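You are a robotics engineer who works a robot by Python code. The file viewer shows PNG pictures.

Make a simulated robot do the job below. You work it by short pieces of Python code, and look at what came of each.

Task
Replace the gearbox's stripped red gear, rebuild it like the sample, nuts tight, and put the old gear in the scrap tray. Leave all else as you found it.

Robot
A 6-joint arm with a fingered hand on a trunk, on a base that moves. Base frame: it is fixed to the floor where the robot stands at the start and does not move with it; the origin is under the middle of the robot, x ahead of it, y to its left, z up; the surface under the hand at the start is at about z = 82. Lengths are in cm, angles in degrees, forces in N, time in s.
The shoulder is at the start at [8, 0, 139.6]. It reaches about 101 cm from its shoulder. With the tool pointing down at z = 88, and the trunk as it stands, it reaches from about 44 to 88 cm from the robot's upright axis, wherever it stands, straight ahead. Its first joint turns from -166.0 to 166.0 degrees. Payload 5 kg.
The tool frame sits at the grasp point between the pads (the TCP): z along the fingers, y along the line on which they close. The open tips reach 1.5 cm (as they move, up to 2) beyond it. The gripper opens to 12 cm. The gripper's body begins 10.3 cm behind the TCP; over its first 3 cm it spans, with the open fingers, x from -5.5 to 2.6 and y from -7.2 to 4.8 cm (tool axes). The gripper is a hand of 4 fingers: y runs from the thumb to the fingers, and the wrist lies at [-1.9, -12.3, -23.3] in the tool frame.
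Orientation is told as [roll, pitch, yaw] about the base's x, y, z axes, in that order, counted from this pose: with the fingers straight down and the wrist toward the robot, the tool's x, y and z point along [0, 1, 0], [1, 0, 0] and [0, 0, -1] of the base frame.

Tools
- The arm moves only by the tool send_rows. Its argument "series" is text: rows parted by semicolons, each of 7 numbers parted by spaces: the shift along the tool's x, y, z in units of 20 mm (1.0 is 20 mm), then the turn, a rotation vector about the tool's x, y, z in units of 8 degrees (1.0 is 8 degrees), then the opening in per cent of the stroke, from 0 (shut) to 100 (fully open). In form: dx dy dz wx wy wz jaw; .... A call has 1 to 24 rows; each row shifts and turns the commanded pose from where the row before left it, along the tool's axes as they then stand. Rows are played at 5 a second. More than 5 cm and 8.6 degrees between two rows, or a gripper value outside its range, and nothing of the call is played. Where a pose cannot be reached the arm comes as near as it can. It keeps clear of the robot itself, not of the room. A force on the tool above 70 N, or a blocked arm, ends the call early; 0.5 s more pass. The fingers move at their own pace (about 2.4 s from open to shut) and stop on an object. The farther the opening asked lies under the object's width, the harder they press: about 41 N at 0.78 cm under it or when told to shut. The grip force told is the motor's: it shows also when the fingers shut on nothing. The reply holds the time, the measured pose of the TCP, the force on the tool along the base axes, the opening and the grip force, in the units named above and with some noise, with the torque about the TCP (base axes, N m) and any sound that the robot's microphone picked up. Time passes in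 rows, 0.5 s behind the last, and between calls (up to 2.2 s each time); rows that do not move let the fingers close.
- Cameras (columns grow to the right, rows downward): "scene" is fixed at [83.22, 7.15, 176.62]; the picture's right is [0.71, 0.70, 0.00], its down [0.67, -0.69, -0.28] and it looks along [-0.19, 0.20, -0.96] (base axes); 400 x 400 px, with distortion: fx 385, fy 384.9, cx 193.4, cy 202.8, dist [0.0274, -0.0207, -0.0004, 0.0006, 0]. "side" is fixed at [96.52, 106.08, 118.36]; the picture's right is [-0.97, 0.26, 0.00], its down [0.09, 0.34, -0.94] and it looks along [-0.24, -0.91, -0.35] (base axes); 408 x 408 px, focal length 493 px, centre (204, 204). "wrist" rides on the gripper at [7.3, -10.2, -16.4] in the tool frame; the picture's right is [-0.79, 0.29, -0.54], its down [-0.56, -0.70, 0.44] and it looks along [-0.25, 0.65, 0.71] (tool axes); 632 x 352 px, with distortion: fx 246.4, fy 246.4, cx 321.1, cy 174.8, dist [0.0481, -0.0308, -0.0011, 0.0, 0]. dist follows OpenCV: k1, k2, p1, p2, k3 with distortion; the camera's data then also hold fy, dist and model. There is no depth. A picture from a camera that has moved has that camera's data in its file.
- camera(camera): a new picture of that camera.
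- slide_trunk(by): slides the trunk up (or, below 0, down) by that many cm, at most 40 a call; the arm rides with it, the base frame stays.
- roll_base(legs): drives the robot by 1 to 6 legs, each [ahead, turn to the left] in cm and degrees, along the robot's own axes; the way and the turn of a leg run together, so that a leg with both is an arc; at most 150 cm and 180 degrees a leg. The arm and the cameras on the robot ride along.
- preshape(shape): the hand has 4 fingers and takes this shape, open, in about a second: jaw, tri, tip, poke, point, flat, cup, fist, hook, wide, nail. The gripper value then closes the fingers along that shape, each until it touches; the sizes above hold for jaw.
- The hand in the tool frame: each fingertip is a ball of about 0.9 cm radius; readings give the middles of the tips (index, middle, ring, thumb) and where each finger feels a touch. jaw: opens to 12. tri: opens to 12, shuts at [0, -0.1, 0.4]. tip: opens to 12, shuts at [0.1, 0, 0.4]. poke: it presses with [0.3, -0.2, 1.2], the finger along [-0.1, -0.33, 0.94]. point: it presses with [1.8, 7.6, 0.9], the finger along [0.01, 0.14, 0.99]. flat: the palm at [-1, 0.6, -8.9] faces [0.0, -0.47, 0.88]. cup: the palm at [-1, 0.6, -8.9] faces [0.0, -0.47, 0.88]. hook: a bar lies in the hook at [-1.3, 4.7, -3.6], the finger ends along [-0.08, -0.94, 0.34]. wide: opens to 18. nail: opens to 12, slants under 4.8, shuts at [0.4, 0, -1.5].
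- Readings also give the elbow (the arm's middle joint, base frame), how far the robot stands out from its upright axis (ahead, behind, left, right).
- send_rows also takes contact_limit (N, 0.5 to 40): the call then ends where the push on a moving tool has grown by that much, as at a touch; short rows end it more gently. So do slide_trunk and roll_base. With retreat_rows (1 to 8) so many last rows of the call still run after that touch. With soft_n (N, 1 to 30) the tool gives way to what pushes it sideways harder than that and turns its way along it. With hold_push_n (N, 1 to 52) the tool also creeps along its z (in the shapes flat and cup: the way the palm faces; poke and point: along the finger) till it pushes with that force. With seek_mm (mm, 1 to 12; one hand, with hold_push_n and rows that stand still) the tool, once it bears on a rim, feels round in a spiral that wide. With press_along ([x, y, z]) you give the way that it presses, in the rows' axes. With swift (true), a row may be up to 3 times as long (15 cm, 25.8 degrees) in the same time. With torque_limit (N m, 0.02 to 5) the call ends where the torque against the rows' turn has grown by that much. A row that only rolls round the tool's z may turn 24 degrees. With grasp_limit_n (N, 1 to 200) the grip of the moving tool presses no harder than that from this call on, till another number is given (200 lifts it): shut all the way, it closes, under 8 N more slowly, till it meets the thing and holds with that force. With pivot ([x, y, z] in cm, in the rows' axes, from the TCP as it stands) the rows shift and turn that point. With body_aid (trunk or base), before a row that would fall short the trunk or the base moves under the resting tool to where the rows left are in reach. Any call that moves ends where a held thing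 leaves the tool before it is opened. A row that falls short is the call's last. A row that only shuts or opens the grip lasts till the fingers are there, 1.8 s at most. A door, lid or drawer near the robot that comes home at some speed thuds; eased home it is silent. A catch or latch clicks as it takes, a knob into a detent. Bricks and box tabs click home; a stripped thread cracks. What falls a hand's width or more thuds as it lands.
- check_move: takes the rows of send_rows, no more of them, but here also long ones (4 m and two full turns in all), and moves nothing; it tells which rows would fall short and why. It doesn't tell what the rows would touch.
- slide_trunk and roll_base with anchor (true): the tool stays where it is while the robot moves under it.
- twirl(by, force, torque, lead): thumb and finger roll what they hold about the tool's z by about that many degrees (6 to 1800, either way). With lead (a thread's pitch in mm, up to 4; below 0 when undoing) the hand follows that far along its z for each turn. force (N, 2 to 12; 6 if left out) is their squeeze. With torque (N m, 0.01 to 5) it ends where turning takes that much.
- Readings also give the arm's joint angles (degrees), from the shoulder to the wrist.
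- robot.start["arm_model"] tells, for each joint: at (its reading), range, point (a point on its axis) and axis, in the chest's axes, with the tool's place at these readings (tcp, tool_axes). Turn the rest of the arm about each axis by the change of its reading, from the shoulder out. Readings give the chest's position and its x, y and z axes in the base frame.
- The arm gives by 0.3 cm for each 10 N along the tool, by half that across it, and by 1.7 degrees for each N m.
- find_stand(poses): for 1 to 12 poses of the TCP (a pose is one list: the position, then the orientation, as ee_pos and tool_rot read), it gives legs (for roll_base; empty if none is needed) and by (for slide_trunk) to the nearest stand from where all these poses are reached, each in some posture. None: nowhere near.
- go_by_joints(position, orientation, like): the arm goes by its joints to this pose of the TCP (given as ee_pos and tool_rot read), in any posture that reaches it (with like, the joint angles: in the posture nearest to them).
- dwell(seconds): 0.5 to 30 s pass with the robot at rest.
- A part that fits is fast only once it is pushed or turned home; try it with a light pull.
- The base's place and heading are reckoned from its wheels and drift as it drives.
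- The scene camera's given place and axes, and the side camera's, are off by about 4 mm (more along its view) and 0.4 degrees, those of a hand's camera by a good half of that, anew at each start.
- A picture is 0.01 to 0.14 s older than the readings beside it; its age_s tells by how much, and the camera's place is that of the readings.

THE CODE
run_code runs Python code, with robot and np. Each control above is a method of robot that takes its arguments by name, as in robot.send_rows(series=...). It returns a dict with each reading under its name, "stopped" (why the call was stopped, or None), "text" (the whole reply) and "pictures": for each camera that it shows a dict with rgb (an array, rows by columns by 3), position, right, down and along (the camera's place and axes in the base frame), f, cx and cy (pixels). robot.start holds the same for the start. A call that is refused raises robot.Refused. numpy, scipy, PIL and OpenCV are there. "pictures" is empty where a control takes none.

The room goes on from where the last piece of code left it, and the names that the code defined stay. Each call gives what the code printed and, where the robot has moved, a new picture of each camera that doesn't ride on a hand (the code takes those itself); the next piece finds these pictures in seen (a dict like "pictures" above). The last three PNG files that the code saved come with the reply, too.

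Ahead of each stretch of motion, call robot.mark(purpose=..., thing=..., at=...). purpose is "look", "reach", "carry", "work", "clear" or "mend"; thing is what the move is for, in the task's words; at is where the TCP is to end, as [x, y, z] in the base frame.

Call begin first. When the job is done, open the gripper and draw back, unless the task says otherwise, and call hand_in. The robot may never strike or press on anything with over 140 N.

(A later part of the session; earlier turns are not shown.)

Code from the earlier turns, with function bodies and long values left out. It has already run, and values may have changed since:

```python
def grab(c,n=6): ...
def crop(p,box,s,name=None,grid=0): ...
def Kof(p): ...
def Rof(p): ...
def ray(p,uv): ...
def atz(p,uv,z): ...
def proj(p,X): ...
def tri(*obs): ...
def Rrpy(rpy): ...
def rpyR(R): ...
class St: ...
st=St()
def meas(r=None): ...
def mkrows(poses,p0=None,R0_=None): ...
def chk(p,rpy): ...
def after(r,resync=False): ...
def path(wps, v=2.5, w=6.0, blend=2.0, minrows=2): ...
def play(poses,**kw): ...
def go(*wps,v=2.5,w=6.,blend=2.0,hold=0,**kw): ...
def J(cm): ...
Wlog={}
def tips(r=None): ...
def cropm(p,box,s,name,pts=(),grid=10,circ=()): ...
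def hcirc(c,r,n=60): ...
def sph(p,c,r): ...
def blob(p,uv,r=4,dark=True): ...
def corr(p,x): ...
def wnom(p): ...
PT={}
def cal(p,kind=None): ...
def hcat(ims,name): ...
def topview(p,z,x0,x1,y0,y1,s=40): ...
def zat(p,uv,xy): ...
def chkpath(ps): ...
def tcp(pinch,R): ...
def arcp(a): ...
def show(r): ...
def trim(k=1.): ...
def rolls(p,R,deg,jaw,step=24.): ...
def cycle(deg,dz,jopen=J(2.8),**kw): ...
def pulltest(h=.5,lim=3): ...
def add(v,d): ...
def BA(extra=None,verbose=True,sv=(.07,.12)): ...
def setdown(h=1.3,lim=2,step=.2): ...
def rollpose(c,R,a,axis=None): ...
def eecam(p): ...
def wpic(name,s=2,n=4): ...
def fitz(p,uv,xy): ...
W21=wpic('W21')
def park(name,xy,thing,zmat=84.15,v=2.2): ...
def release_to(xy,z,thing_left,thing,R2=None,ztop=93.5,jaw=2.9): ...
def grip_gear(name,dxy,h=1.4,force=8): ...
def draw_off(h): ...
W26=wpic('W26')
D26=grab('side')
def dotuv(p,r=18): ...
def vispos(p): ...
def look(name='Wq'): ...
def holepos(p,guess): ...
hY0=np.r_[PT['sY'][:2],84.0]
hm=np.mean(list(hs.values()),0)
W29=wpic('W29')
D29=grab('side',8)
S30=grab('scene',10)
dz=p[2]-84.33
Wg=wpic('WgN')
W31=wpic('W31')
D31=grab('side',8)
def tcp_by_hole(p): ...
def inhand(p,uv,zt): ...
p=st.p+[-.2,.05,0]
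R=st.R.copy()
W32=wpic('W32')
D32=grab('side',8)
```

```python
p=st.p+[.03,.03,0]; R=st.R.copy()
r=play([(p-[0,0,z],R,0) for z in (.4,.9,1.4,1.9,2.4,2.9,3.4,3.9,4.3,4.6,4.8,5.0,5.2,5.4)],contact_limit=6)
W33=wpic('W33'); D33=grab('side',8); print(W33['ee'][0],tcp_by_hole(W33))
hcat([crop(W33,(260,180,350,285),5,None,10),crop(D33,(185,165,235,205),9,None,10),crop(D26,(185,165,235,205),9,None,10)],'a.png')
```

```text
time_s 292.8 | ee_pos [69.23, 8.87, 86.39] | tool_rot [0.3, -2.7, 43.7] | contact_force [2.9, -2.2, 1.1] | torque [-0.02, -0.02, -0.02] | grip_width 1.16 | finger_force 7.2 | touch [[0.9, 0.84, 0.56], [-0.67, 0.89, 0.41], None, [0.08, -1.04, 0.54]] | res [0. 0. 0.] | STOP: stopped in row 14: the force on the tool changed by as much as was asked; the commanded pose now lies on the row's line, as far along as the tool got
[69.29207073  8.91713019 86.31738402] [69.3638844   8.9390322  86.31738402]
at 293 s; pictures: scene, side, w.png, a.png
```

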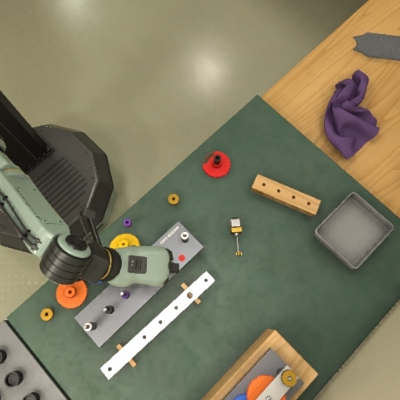

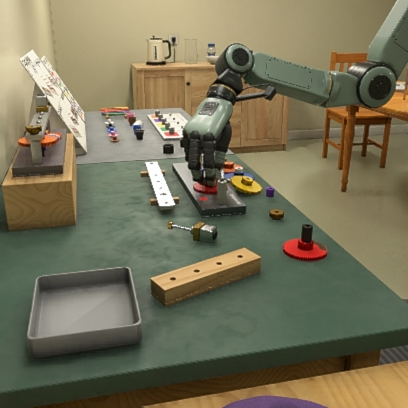

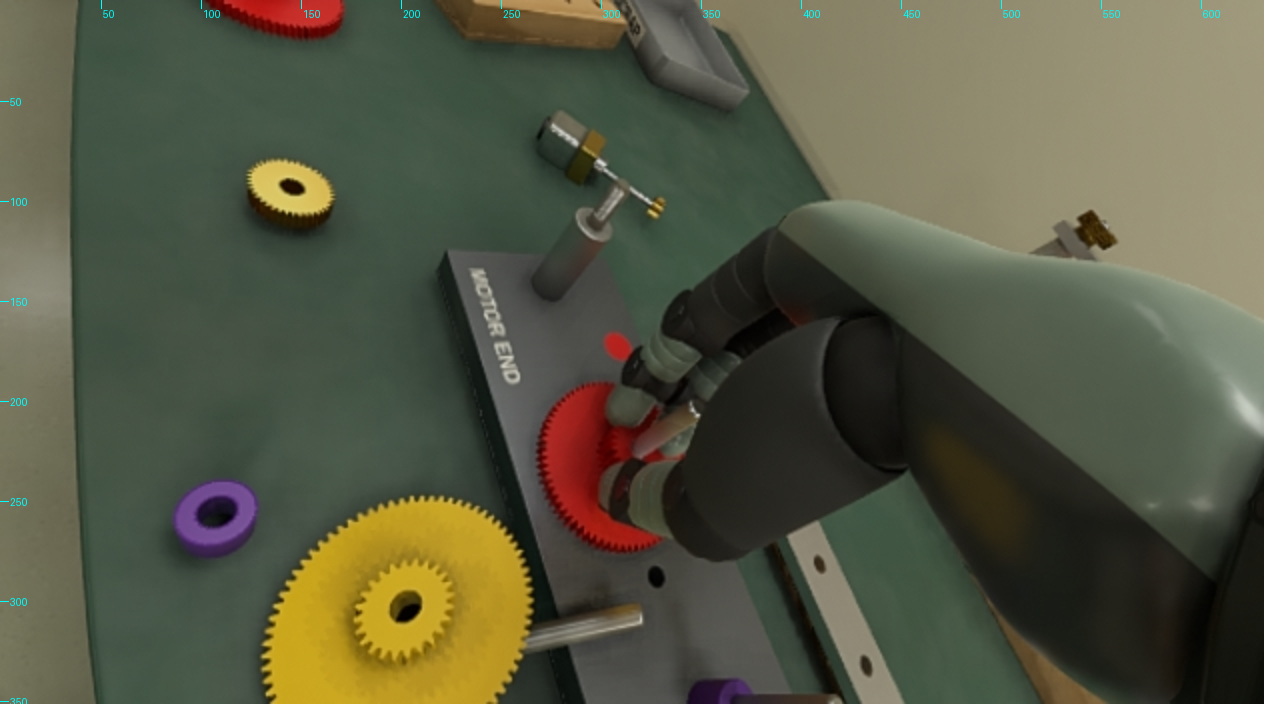

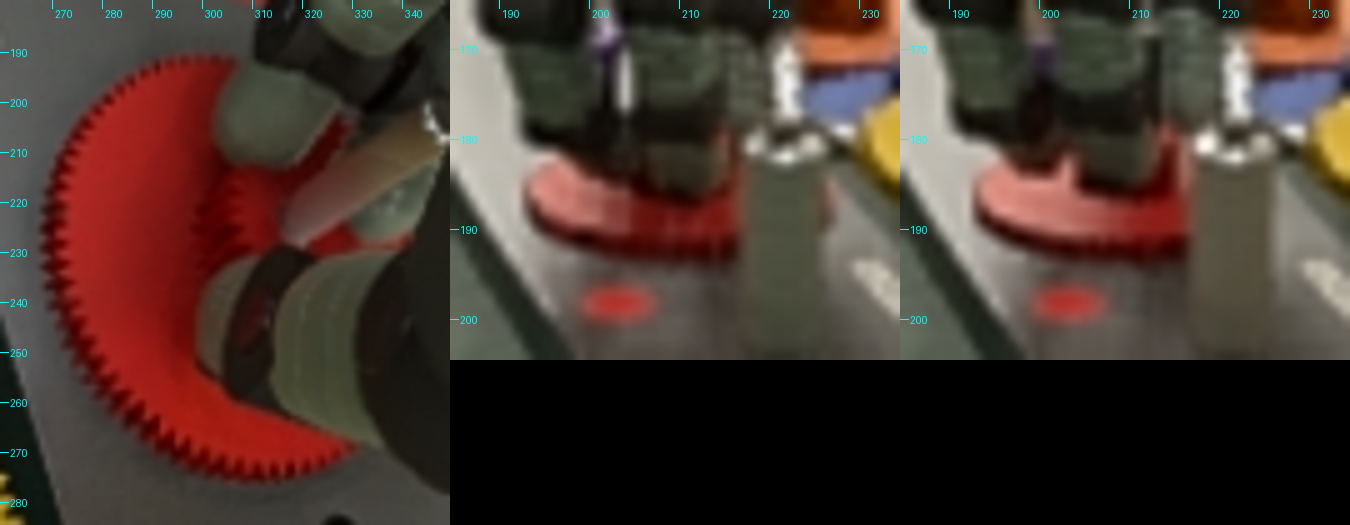

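```python
hcat([crop(W33,(120,235,340,352),6,None,10)],'a.png')
hcat([crop(D29,(205,155,280,205),16,None,5)],'b.png')
S=cal(S30);D=cal(D29);w26=cal(W26);w33=cal(W33);w29=cal(W29)
endp,e=tri((S,(131.7,273.7)),(w26,(316.5,311)),(D,(213.6,174.5)));print('end',endp,e)
hub,e=tri((S,(123,243.8)),(w26,(200.5,308.3)),(D,(247.3,178.3)));print('hub top',hub,e)
ps_,e=tri((S,(126.5,221.9)),(w26,(107.3,262)),(D,(269.8,187.5)));print('purple',ps_,e)
```

```text
end [66.96  3.71 85.42] [array([0.2, 0.2]), array([-0.9,  0.2]), array([-0. , -0.2])]
hub top [60.08  7.07 84.94] [array([ 0.1, -0. ]), array([-0.2,  0.4]), array([-0.1, -0. ])]
purple [56.37 11.38 83.86] [array([ 0.1, -0. ]), array([-0.4,  0.5]), array([-0.1, -0. ])]
at 293 s; pictures: a.png, b.png
```

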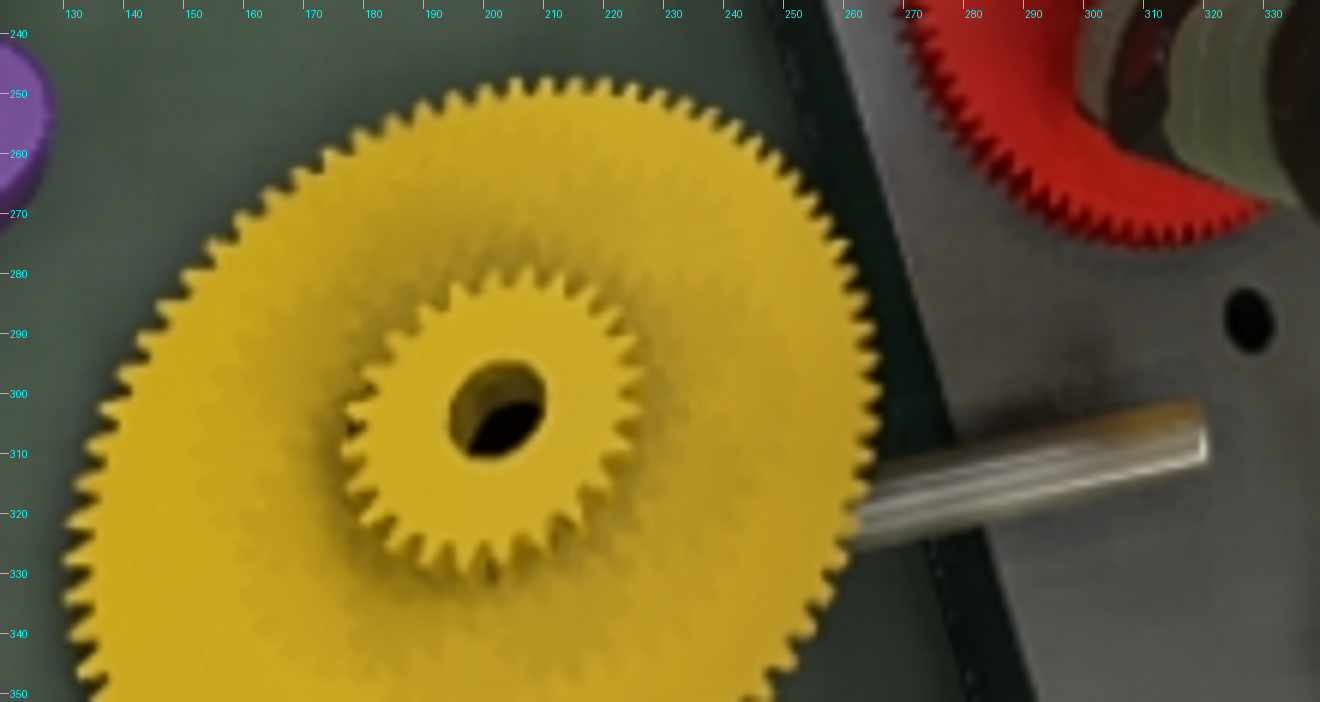

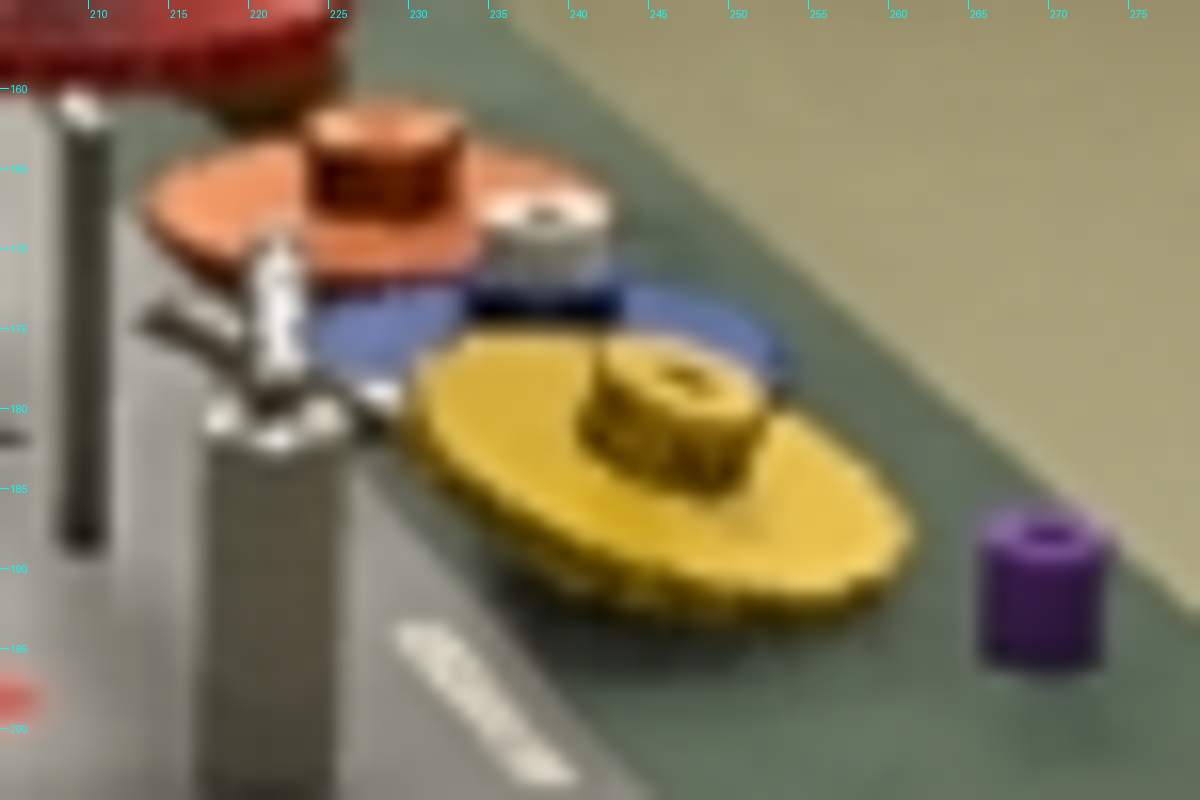

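```python
crop(S30,(0,0,400,400),3,'a.png',50)
crop(S30,(0,110,200,330),6,'b.png',20)
hcat([crop(Wlog['WpY'],(0,0,632,352),2,None,50)],'c.png')
```

```text
at 293 s; pictures: a.png, b.png, c.png
```

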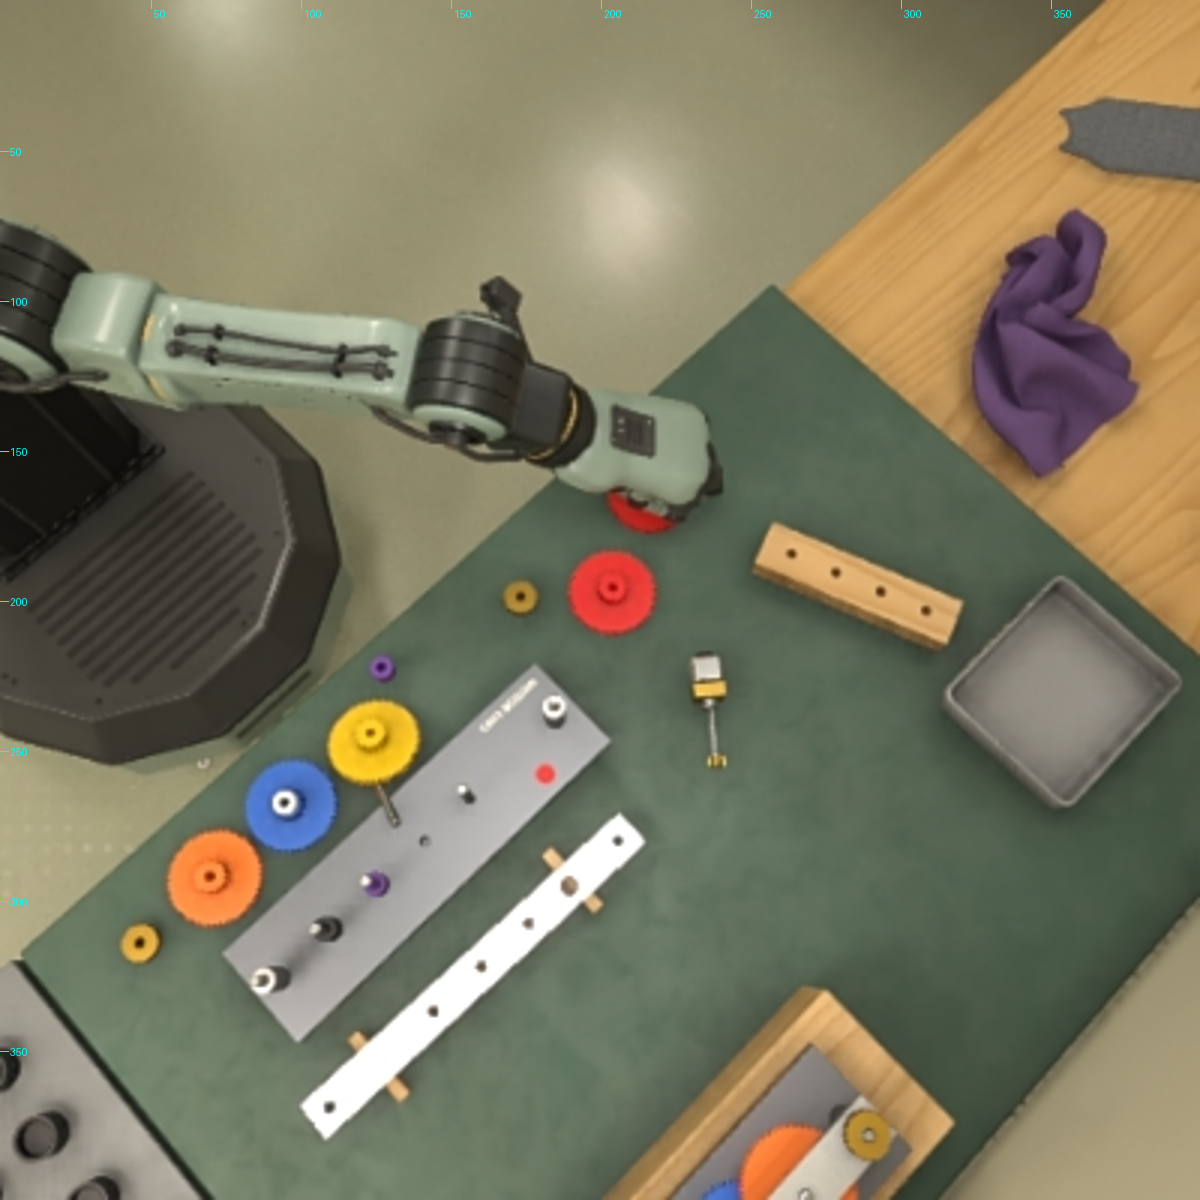

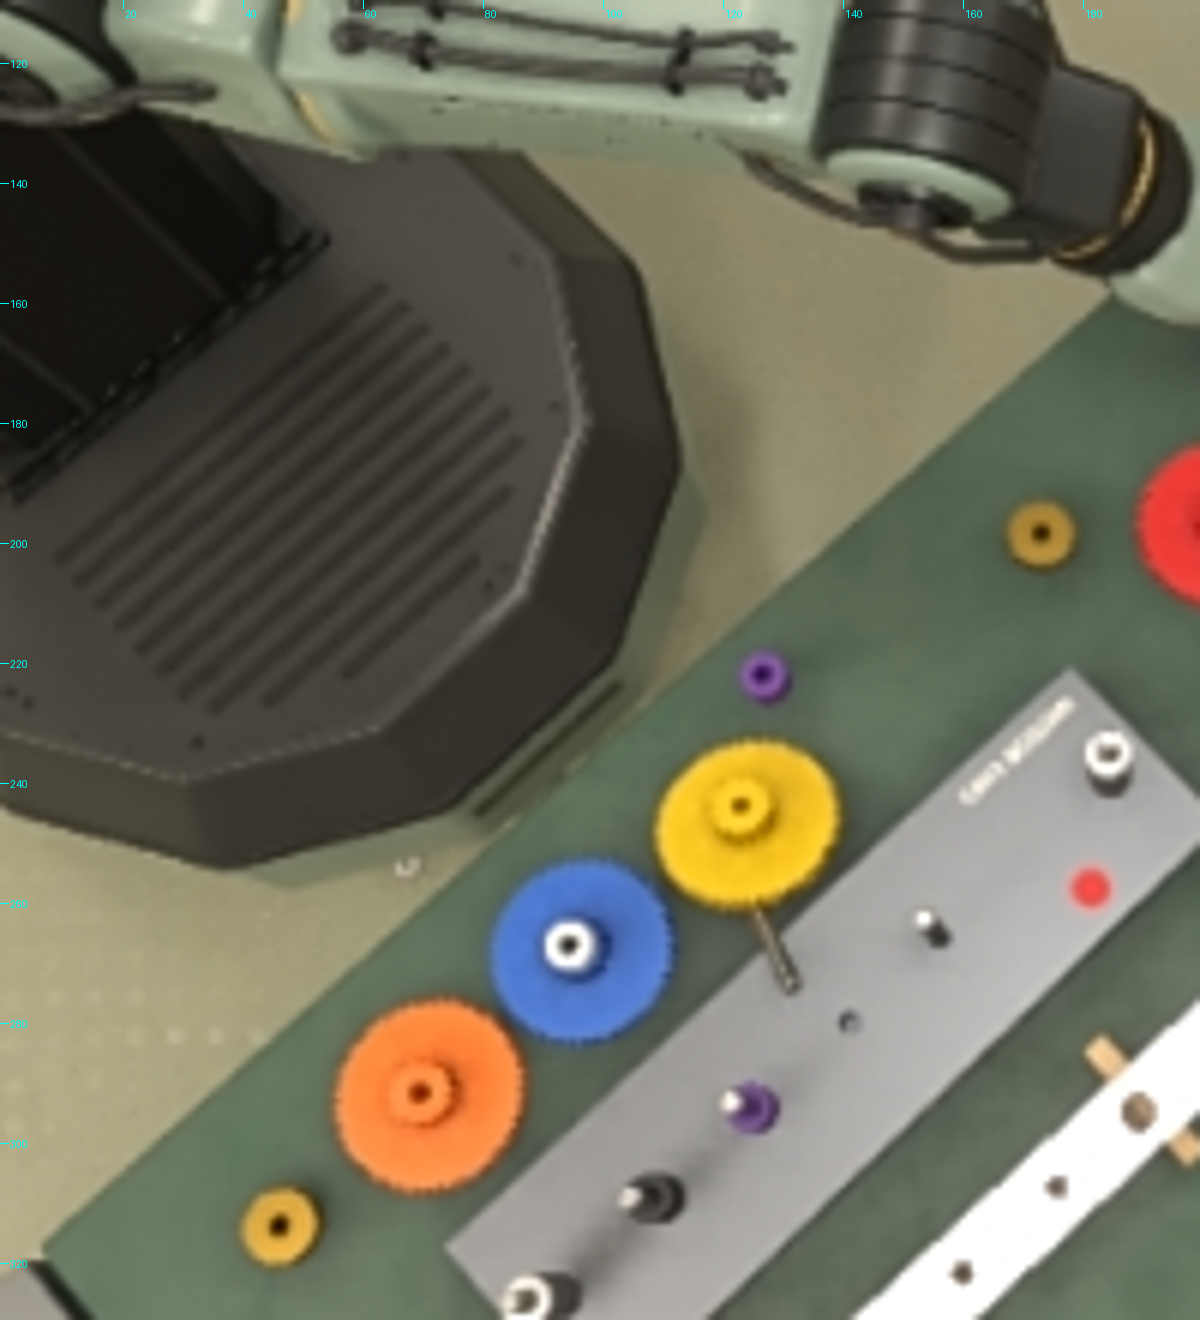

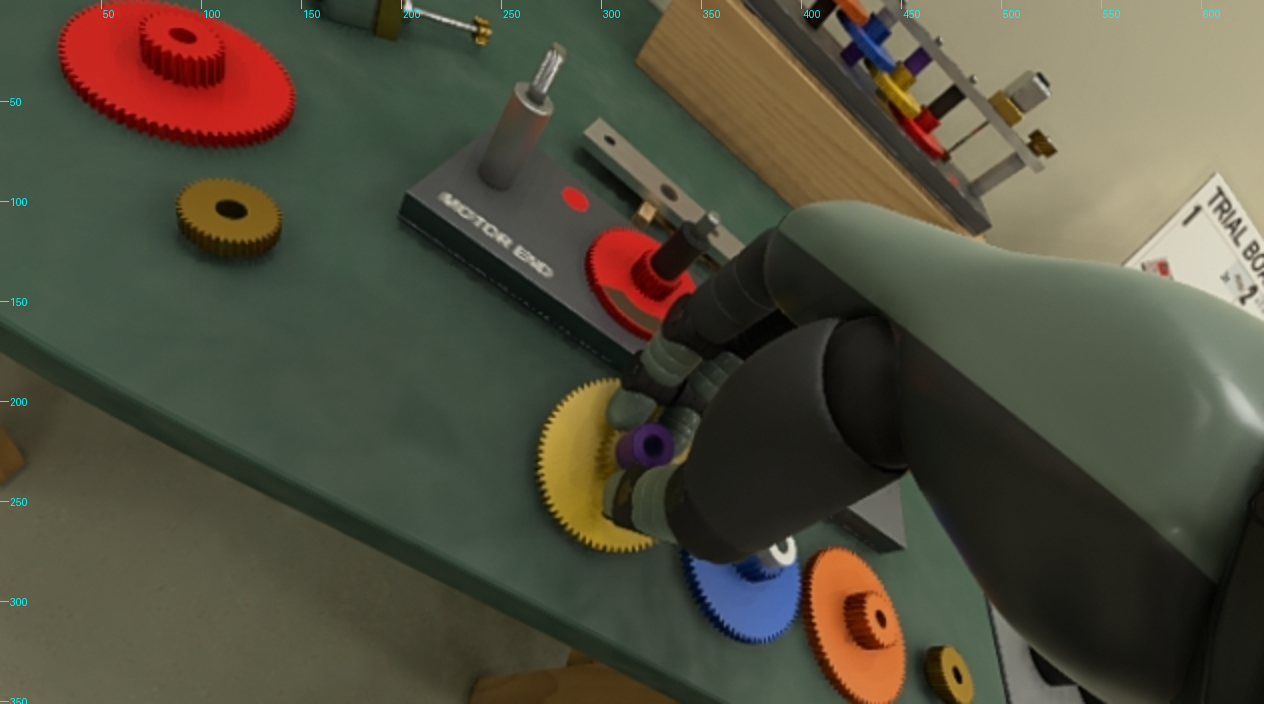

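```python
S33=grab('scene',10)
fl=blob(S30,(67.3,253.8),4,dark=False); print('floor spacer',fl,atz(cal(S30),fl,.8).round(1),'corner',atz(cal(S30),(0,0),0).round(0),atz(cal(S30),(0,200),0).round(0))
hcat([crop(S33,(195,140,240,185),12,None,5),crop(D33,(280,215,335,265),11,None,5)],'b.png')
p,R=st.p.copy(),st.R.copy()
robot.mark(purpose='clear',thing='new red gear',at=[69.4,9,93.5])
play([(p,R,J(2.9))])
robot.mark(purpose='reach',thing='black spacer',at=[60.9,38.4,86.3])
go((p+[0,0,7.5],R),((64,20,94),R),((60.9,38.3,92),R),((60.9,38.4,88.6),R,J(2.4)),v=3,blend=2)
W34=wpic('W34'); print(W34['ee'][0])
crop(W34,(260,170,370,290),7,'a.png',10)
```

```text
floor spacer (np.float64(67.23), np.float64(254.53)) [ 24.4 -14.3   0.8] corner [-112.   52.    0.] [-19. -20.  -0.]
time_s 294.5 | ee_pos [69.26, 8.96, 86.36] | tool_rot [0.3, -2.6, 43.7] | contact_force [-0.8, -0.3, 1.6] | mean force [0.67, -0.84, 1.08] | torque [-0.04, 0.05, 0.02] | grip_width 3.08 | finger_force 0.0 | touch [None, None, None, [0.55, -3.15, 1.59]] | res [ 0.03  0.09 -0.03] | STOP: None
time_s 298.3 | ee_pos [61.04, 38.65, 88.59] | tool_rot [0.3, -2.6, 43.7] | contact_force [0.5, 0.0, 0.5] | torque [0.0, 0.02, 0.01] | grip_width 2.58 | finger_force 0.0 | res [ 0.14  0.25 -0.01] | STOP: None
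[61.04320384 38.53798545 88.62013259]
at 298 s; pictures: scene, side, b.png, w.png, a.png
```

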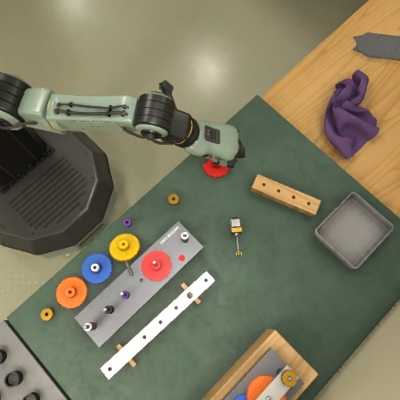

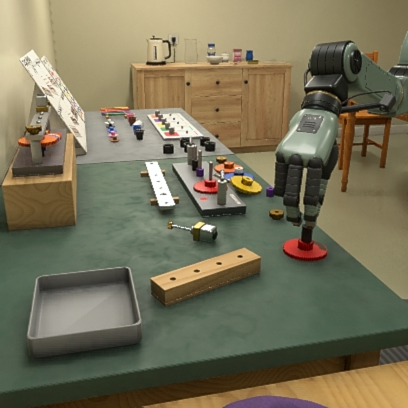

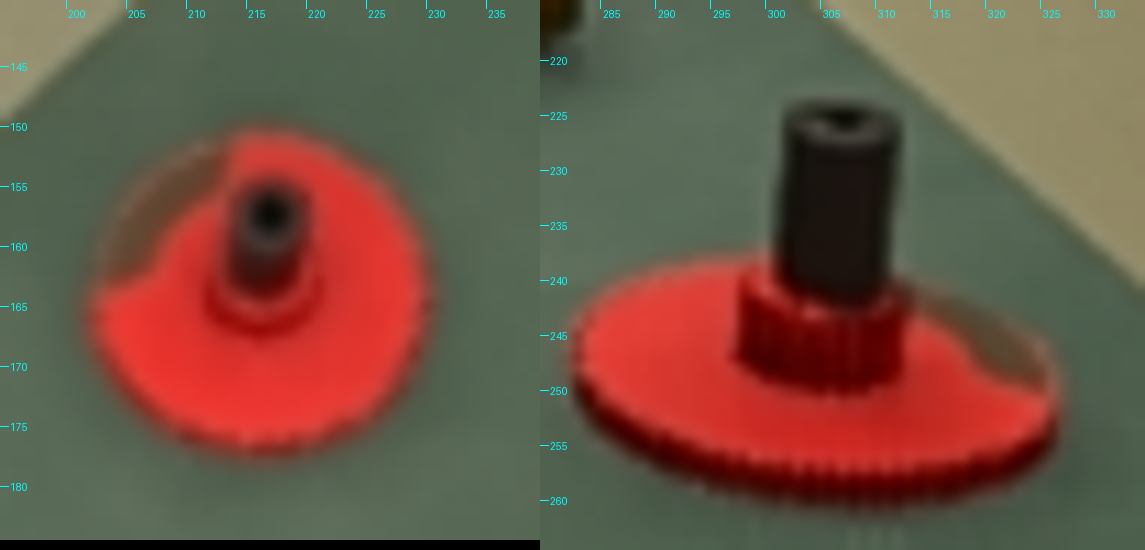

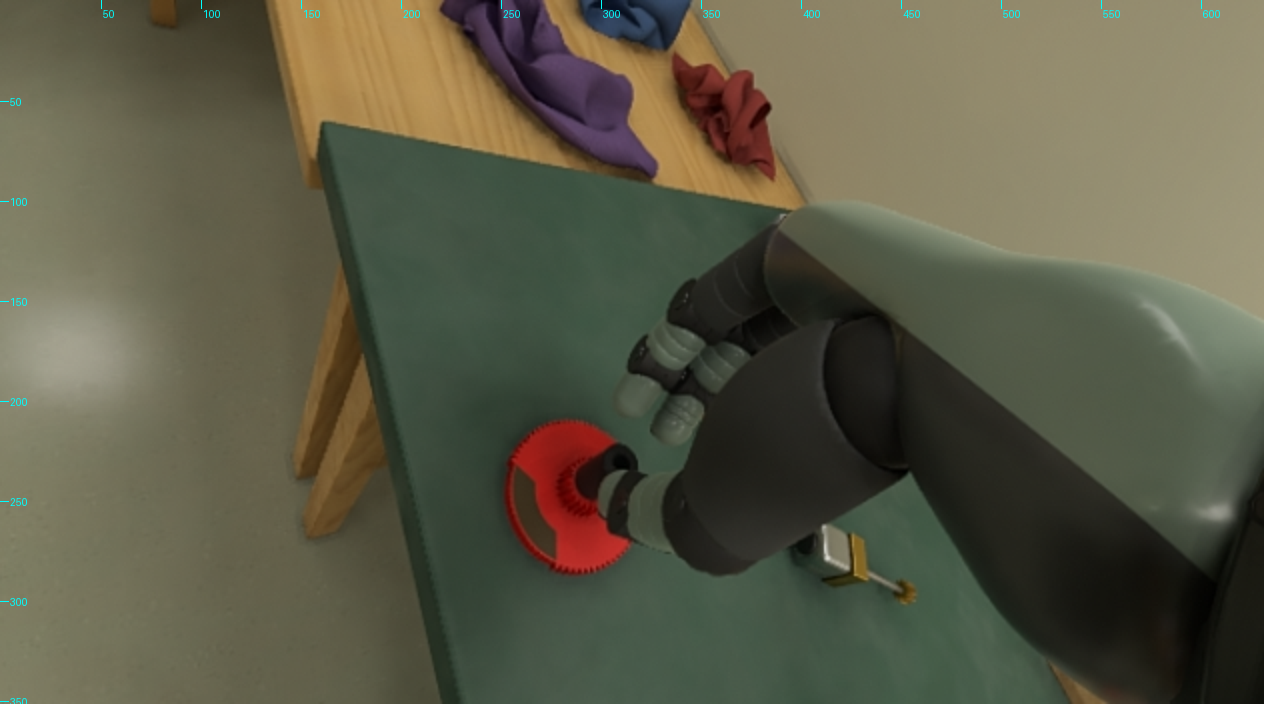

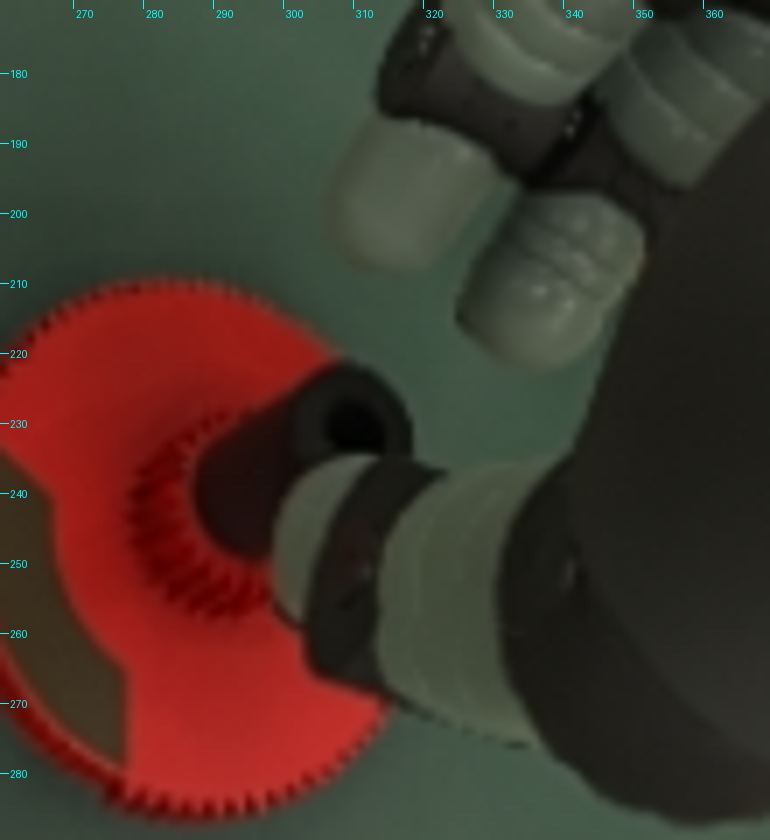

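```python
sp,e=tri((cal(S33),(217,157.3)),(cal(D33),(307,225.4)),(cal(W34),(310,230.6))); print(sp,e,atz(cal(W34),(310,230.6),sp[2]))
q=atz(cal(W34),(310,230.6),sp[2]); R=st.R.copy()
tg=np.r_[q[:2],sp[2]-.75]-R@np.array([0,.1,.42])
p=st.p+(tg-W34['ee'][0]); print(tg)
ps=path([(p,R,J(2.0))],v=1.0)
play(ps+[(p,R,0)]*3,grasp_limit_n=4)
print(st.last['fingertips'])
Wg=wpic('WgK'); Dg=grab('side')
hcat([crop(Wg,(285,185,355,260),8,None,10),crop(Dg,(280,205,335,265),10,None,5)],'a.png')
```

```text
[61.05 38.64 86.74] [array([-0. ,  0.1]), array([-0.4, -0.3]), array([-1. , -0.4])] [61.13781946 38.57309971 86.74      ]
[61.05281883 38.48882957 86.40481735]
time_s 300.9 | ee_pos [60.98, 38.63, 86.37] | tool_rot [0.3, -2.7, 43.7] | contact_force [-0.2, 0.4, -0.3] | mean force [-0.02, -0.06, 0.52] | torque [0.02, 0.0, 0.0] | grip_width 1.18 | finger_force 2.6 | touch [[0.63, 0.72, 0.35], [-0.55, 0.75, 0.45], None, [-0.07, -0.77, 0.38]] | res [ 0.07  0.28 -0.01] | STOP: None
[[1.12, 1.24, 0.43], [-1.12, 1.42, 0.55], [-3.28, -0.82, -7.01], [-0.02, -1.59, 0.26]]
at 301 s; pictures: scene, side, w.png, a.png
```

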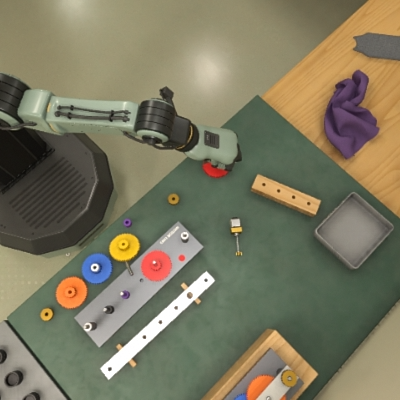

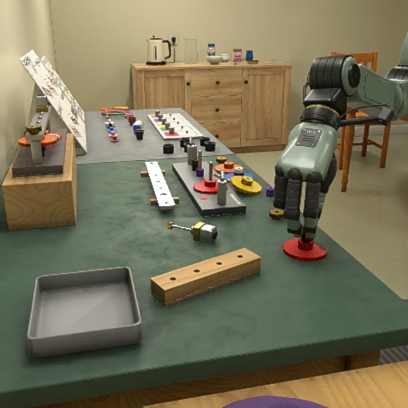

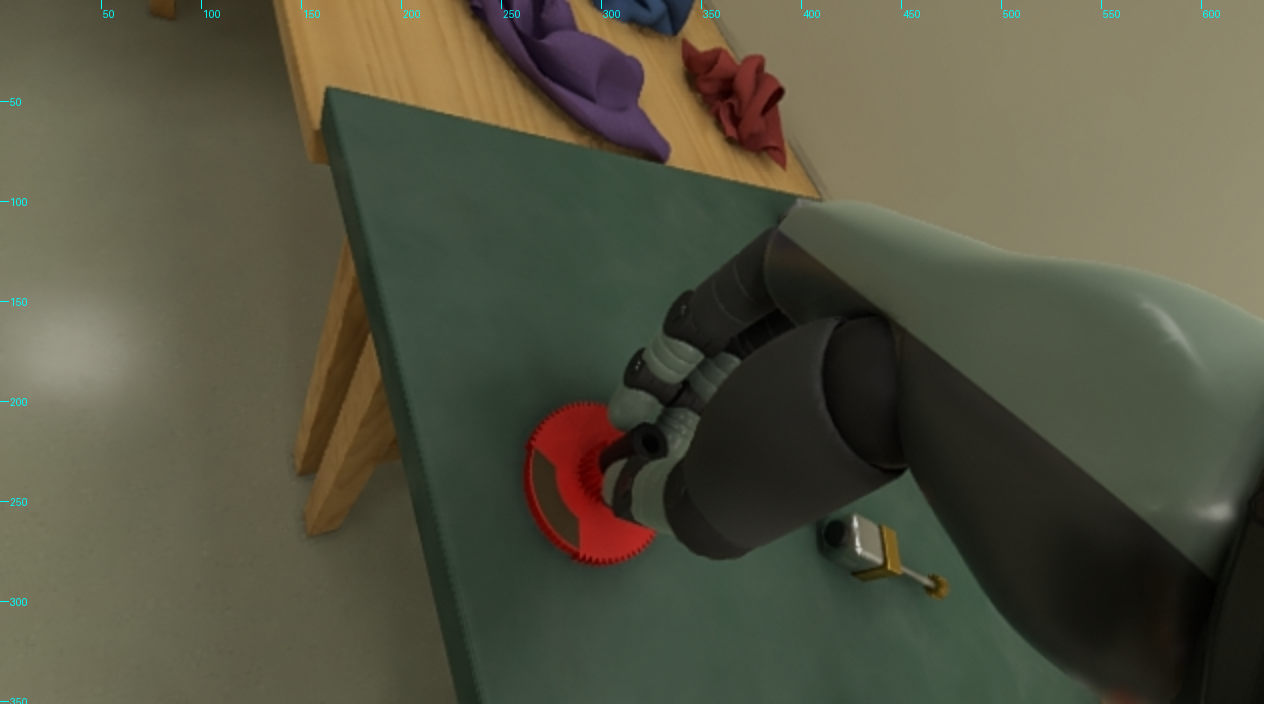

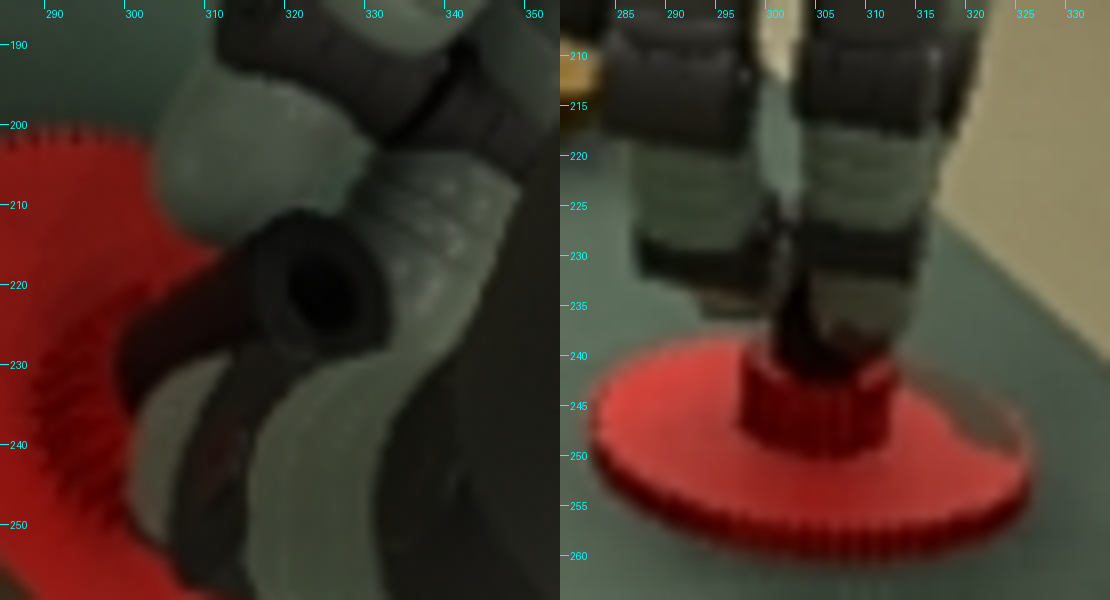

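```python
trim(.7)
robot.mark(purpose='carry',thing='black spacer',at=[69.3,8.95,88.2])
p=st.p.copy()
go((p+[0,0,3],R),((63.5,22,93.5),R),((67,11.5,94.3),R),((69.28,8.9,94.1),R),((69.28,8.9,93.2),R),v=2.5,blend=1.5)
W35=wpic('W35'); D35=grab('side',8); print(W35['ee'][0],tcp_by_hole(W35),inhand(W35,(324.6,220.6),-.37))
tp=np.r_[PT['sR'][:2],90.1]
hcat([cropm(cal(W35),(260,185,345,275),7,'a.png',[tp]),cropm(cal(D35),(190,135,230,185),13,'a.png',[tp],grid=5)],'a.png')
```

```text
time_s 304.6 | ee_pos [69.4, 8.92, 93.11] | tool_rot [0.3, -2.7, 43.8] | contact_force [-0.1, -0.3, 0.0] | torque [0.01, 0.04, -0.01] | grip_width 1.08 | finger_force 3.7 | touch [[0.65, 0.79, 0.4], [-0.55, 0.94, 0.42], None, [-0.1, -0.71, 0.4]] | res [ 0.12  0.02 -0.09] | STOP: None
[69.4498073   8.85527803 93.0945856 ] [69.34073591  8.88340651 93.0945856 ] [-0.00814708  0.19224329 -0.37      ]
at 305 s; pictures: scene, side, w.png, a.png
```

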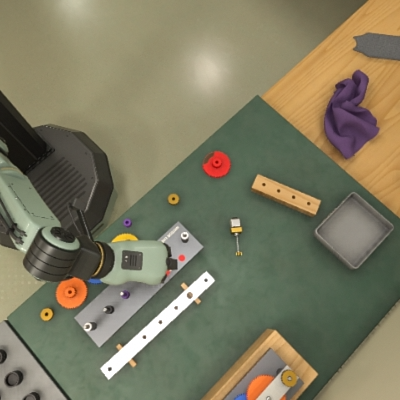

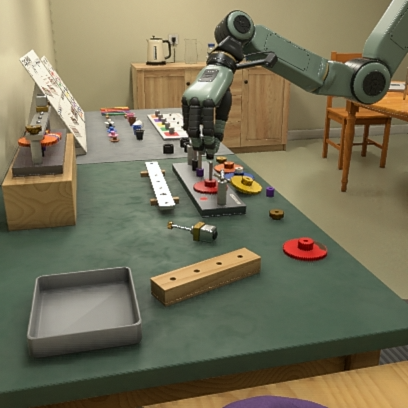

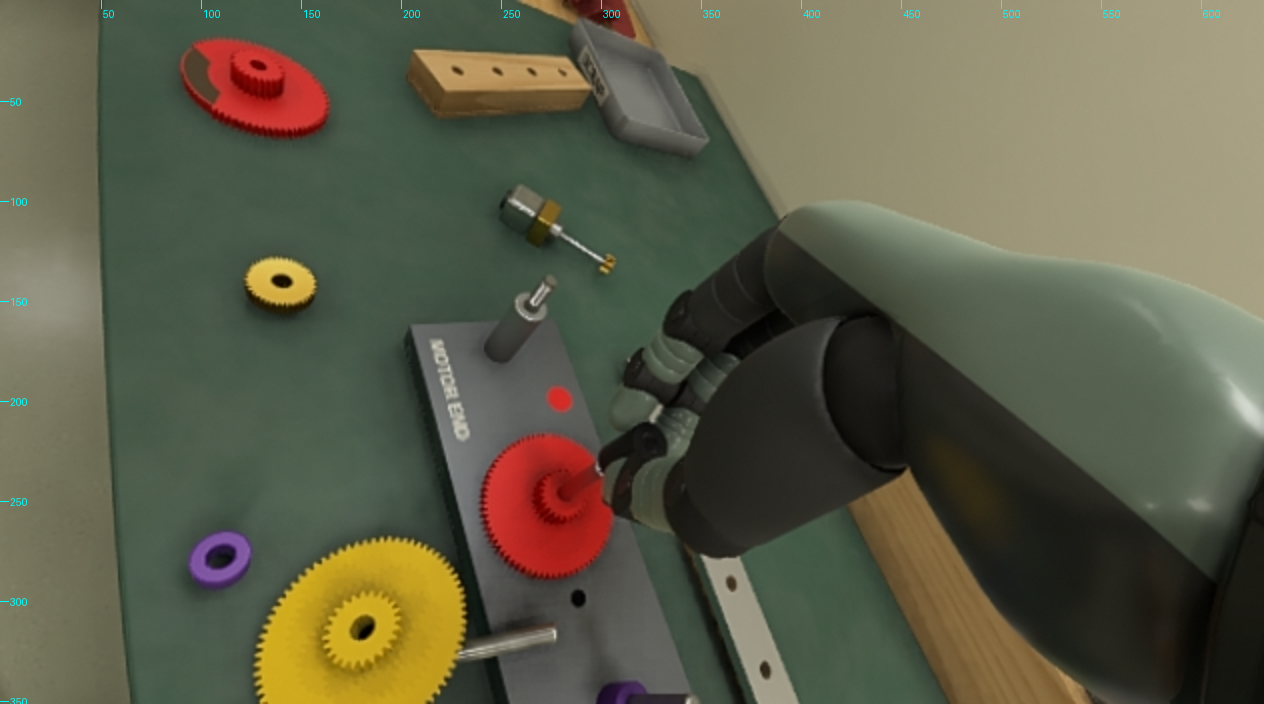

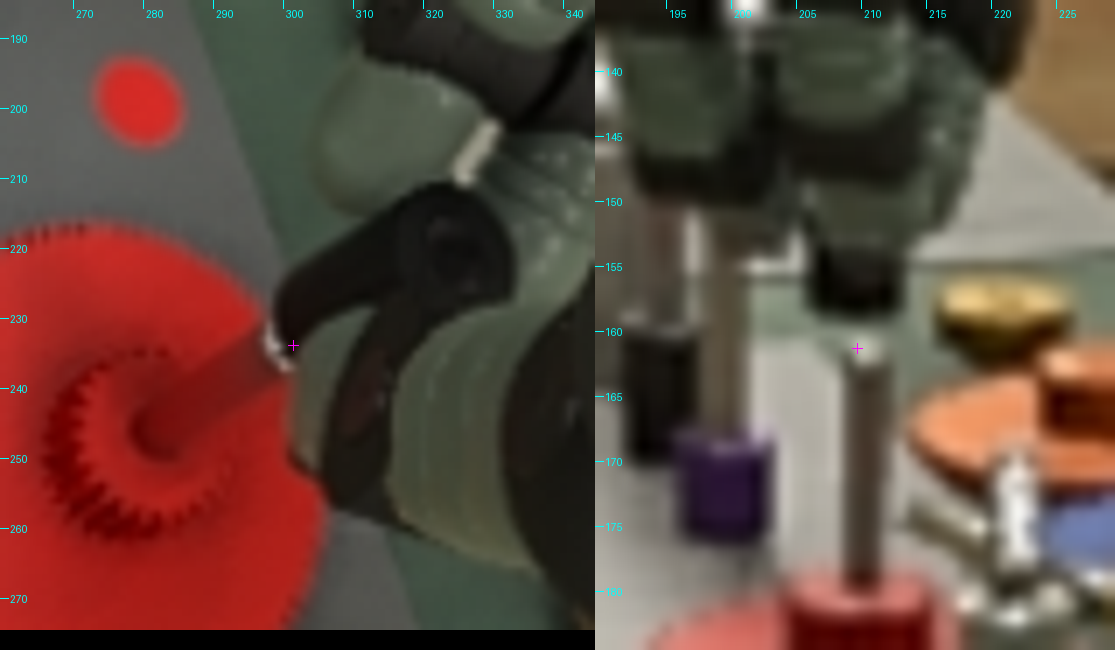

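```python
robot.mark(purpose='work',thing='black spacer',at=[69.3,8.95,88.2])
p=st.p+[-.15,.04,0]; R=st.R.copy()
r=play([(p,R,0)]+[(p-[0,0,z],R,0) for z in (.2,.4,.55,.7,.85,1.0,1.2,1.5,1.9,2.4,2.9,3.4,3.9,4.3,4.6,4.8,5.0,5.2)],contact_limit=2.5)
W36=wpic('W36'); D36=grab('side',8); print(W36['ee'][0],tcp_by_hole(W36))
hcat([cropm(cal(W36),(260,185,345,275),7,'a.png',[tp]),cropm(cal(D36),(190,140,230,190),13,'a.png',[tp],grid=5)],'a.png')
```

```text
time_s 306.7 | ee_pos [69.04, 8.91, 92.41] | tool_rot [0.3, -2.7, 43.7] | contact_force [-0.5, -1.1, 0.1] | torque [0.03, -0.03, -0.01] | grip_width 0.97 | finger_force 4.1 | touch [[0.65, 0.68, 0.39], [-0.63, 0.89, 0.41], None, [-0.25, -0.61, 0.23]] | res [0. 0. 0.] | STOP: stopped in row 8: the force on the tool changed by as much as was asked; the commanded pose now lies on the row's line, as far along as the tool got
[69.08501754  8.91142185 92.40582275] [69.10789701  8.89582674 92.40582275]
at 307 s; pictures: scene, side, w.png, a.png
```

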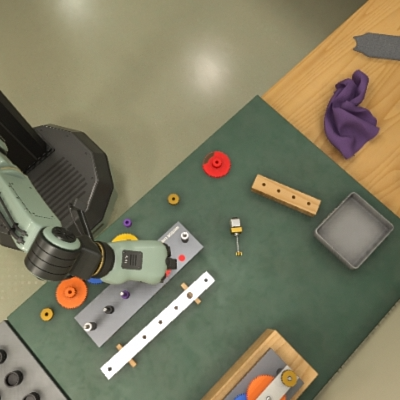

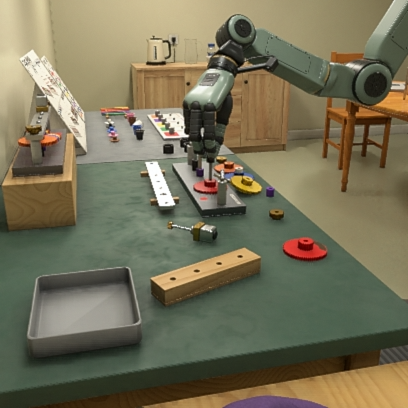

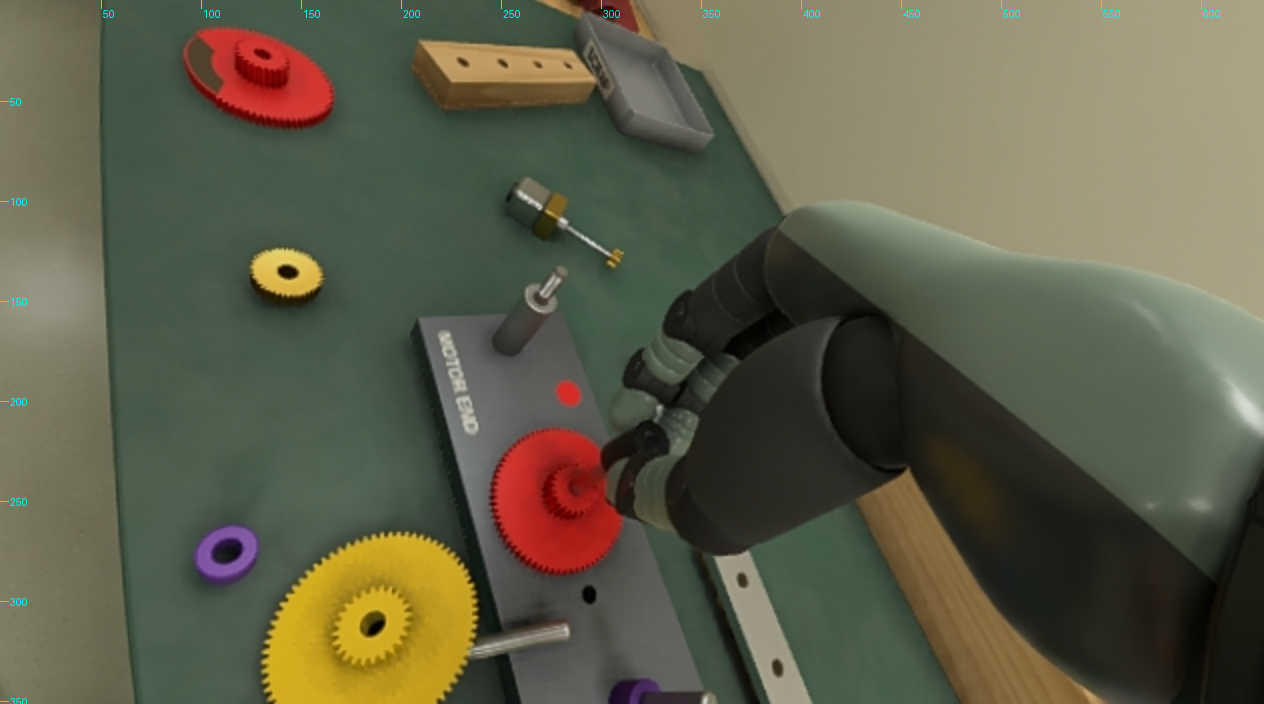

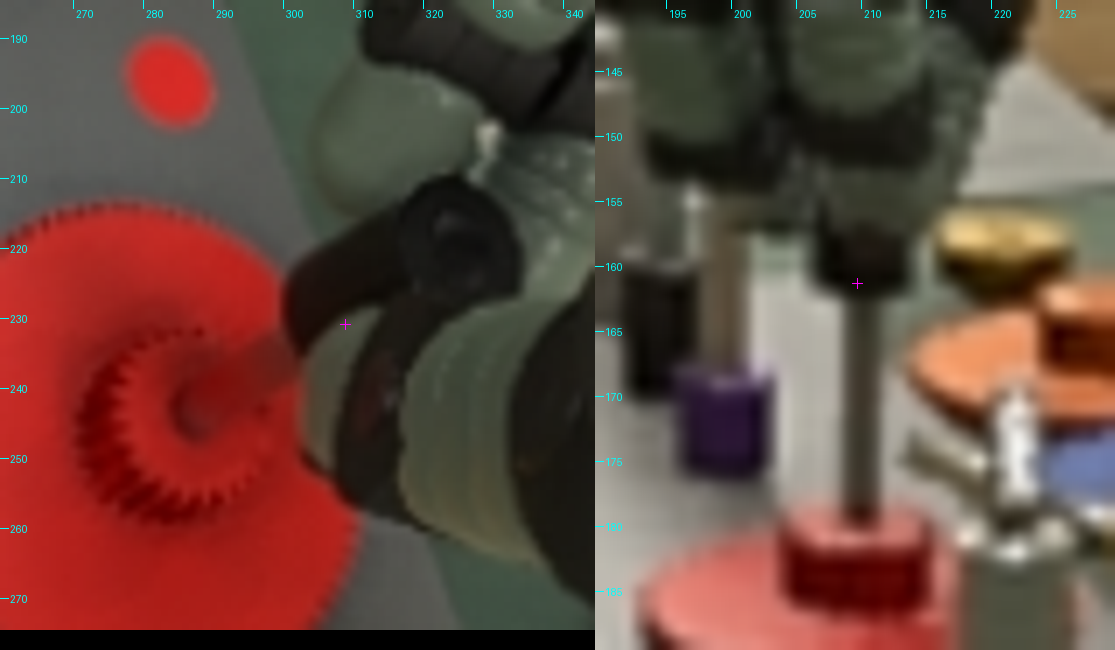

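```python
p=st.p+[.02,-.14,0]; R=st.R.copy()
r=play([(st.p+[0,0,.2],R,0),(p+[0,0,.2],R,0),(p+[0,0,.2],R,0)]+[(p-[0,0,z],R,0) for z in (0,.15,.3,.45,.7,1.0,1.4,1.9,2.4,2.9,3.4,3.8,4.1,4.3,4.5)],contact_limit=2.5)
W36=wpic('W36'); D36=grab('side',8); print(W36['ee'][0],tcp_by_hole(W36))
hcat([cropm(cal(W36),(260,185,345,275),7,'a.png',[tp]),cropm(cal(D36),(190,140,230,190),13,'a.png',[tp],grid=5)],'a.png')
```

```text
time_s 308.7 | ee_pos [69.0, 8.73, 92.13] | tool_rot [0.3, -2.7, 43.7] | contact_force [0.4, 0.1, 0.7] | torque [0.0, 0.0, 0.01] | grip_width 1.16 | finger_force 3.5 | touch [[0.7, 0.74, 0.53], [-0.58, 0.8, 0.33], None, [0.0, -0.63, 0.23]] | res [0. 0. 0.] | STOP: stopped in row 8: the force on the tool changed by as much as was asked; the commanded pose now lies on the row's line, as far along as the tool got
[69.02091106  8.73323383 92.14078718] [69.13613225  8.70542646 92.14078718]
at 309 s; pictures: scene, side, w.png, a.png
```

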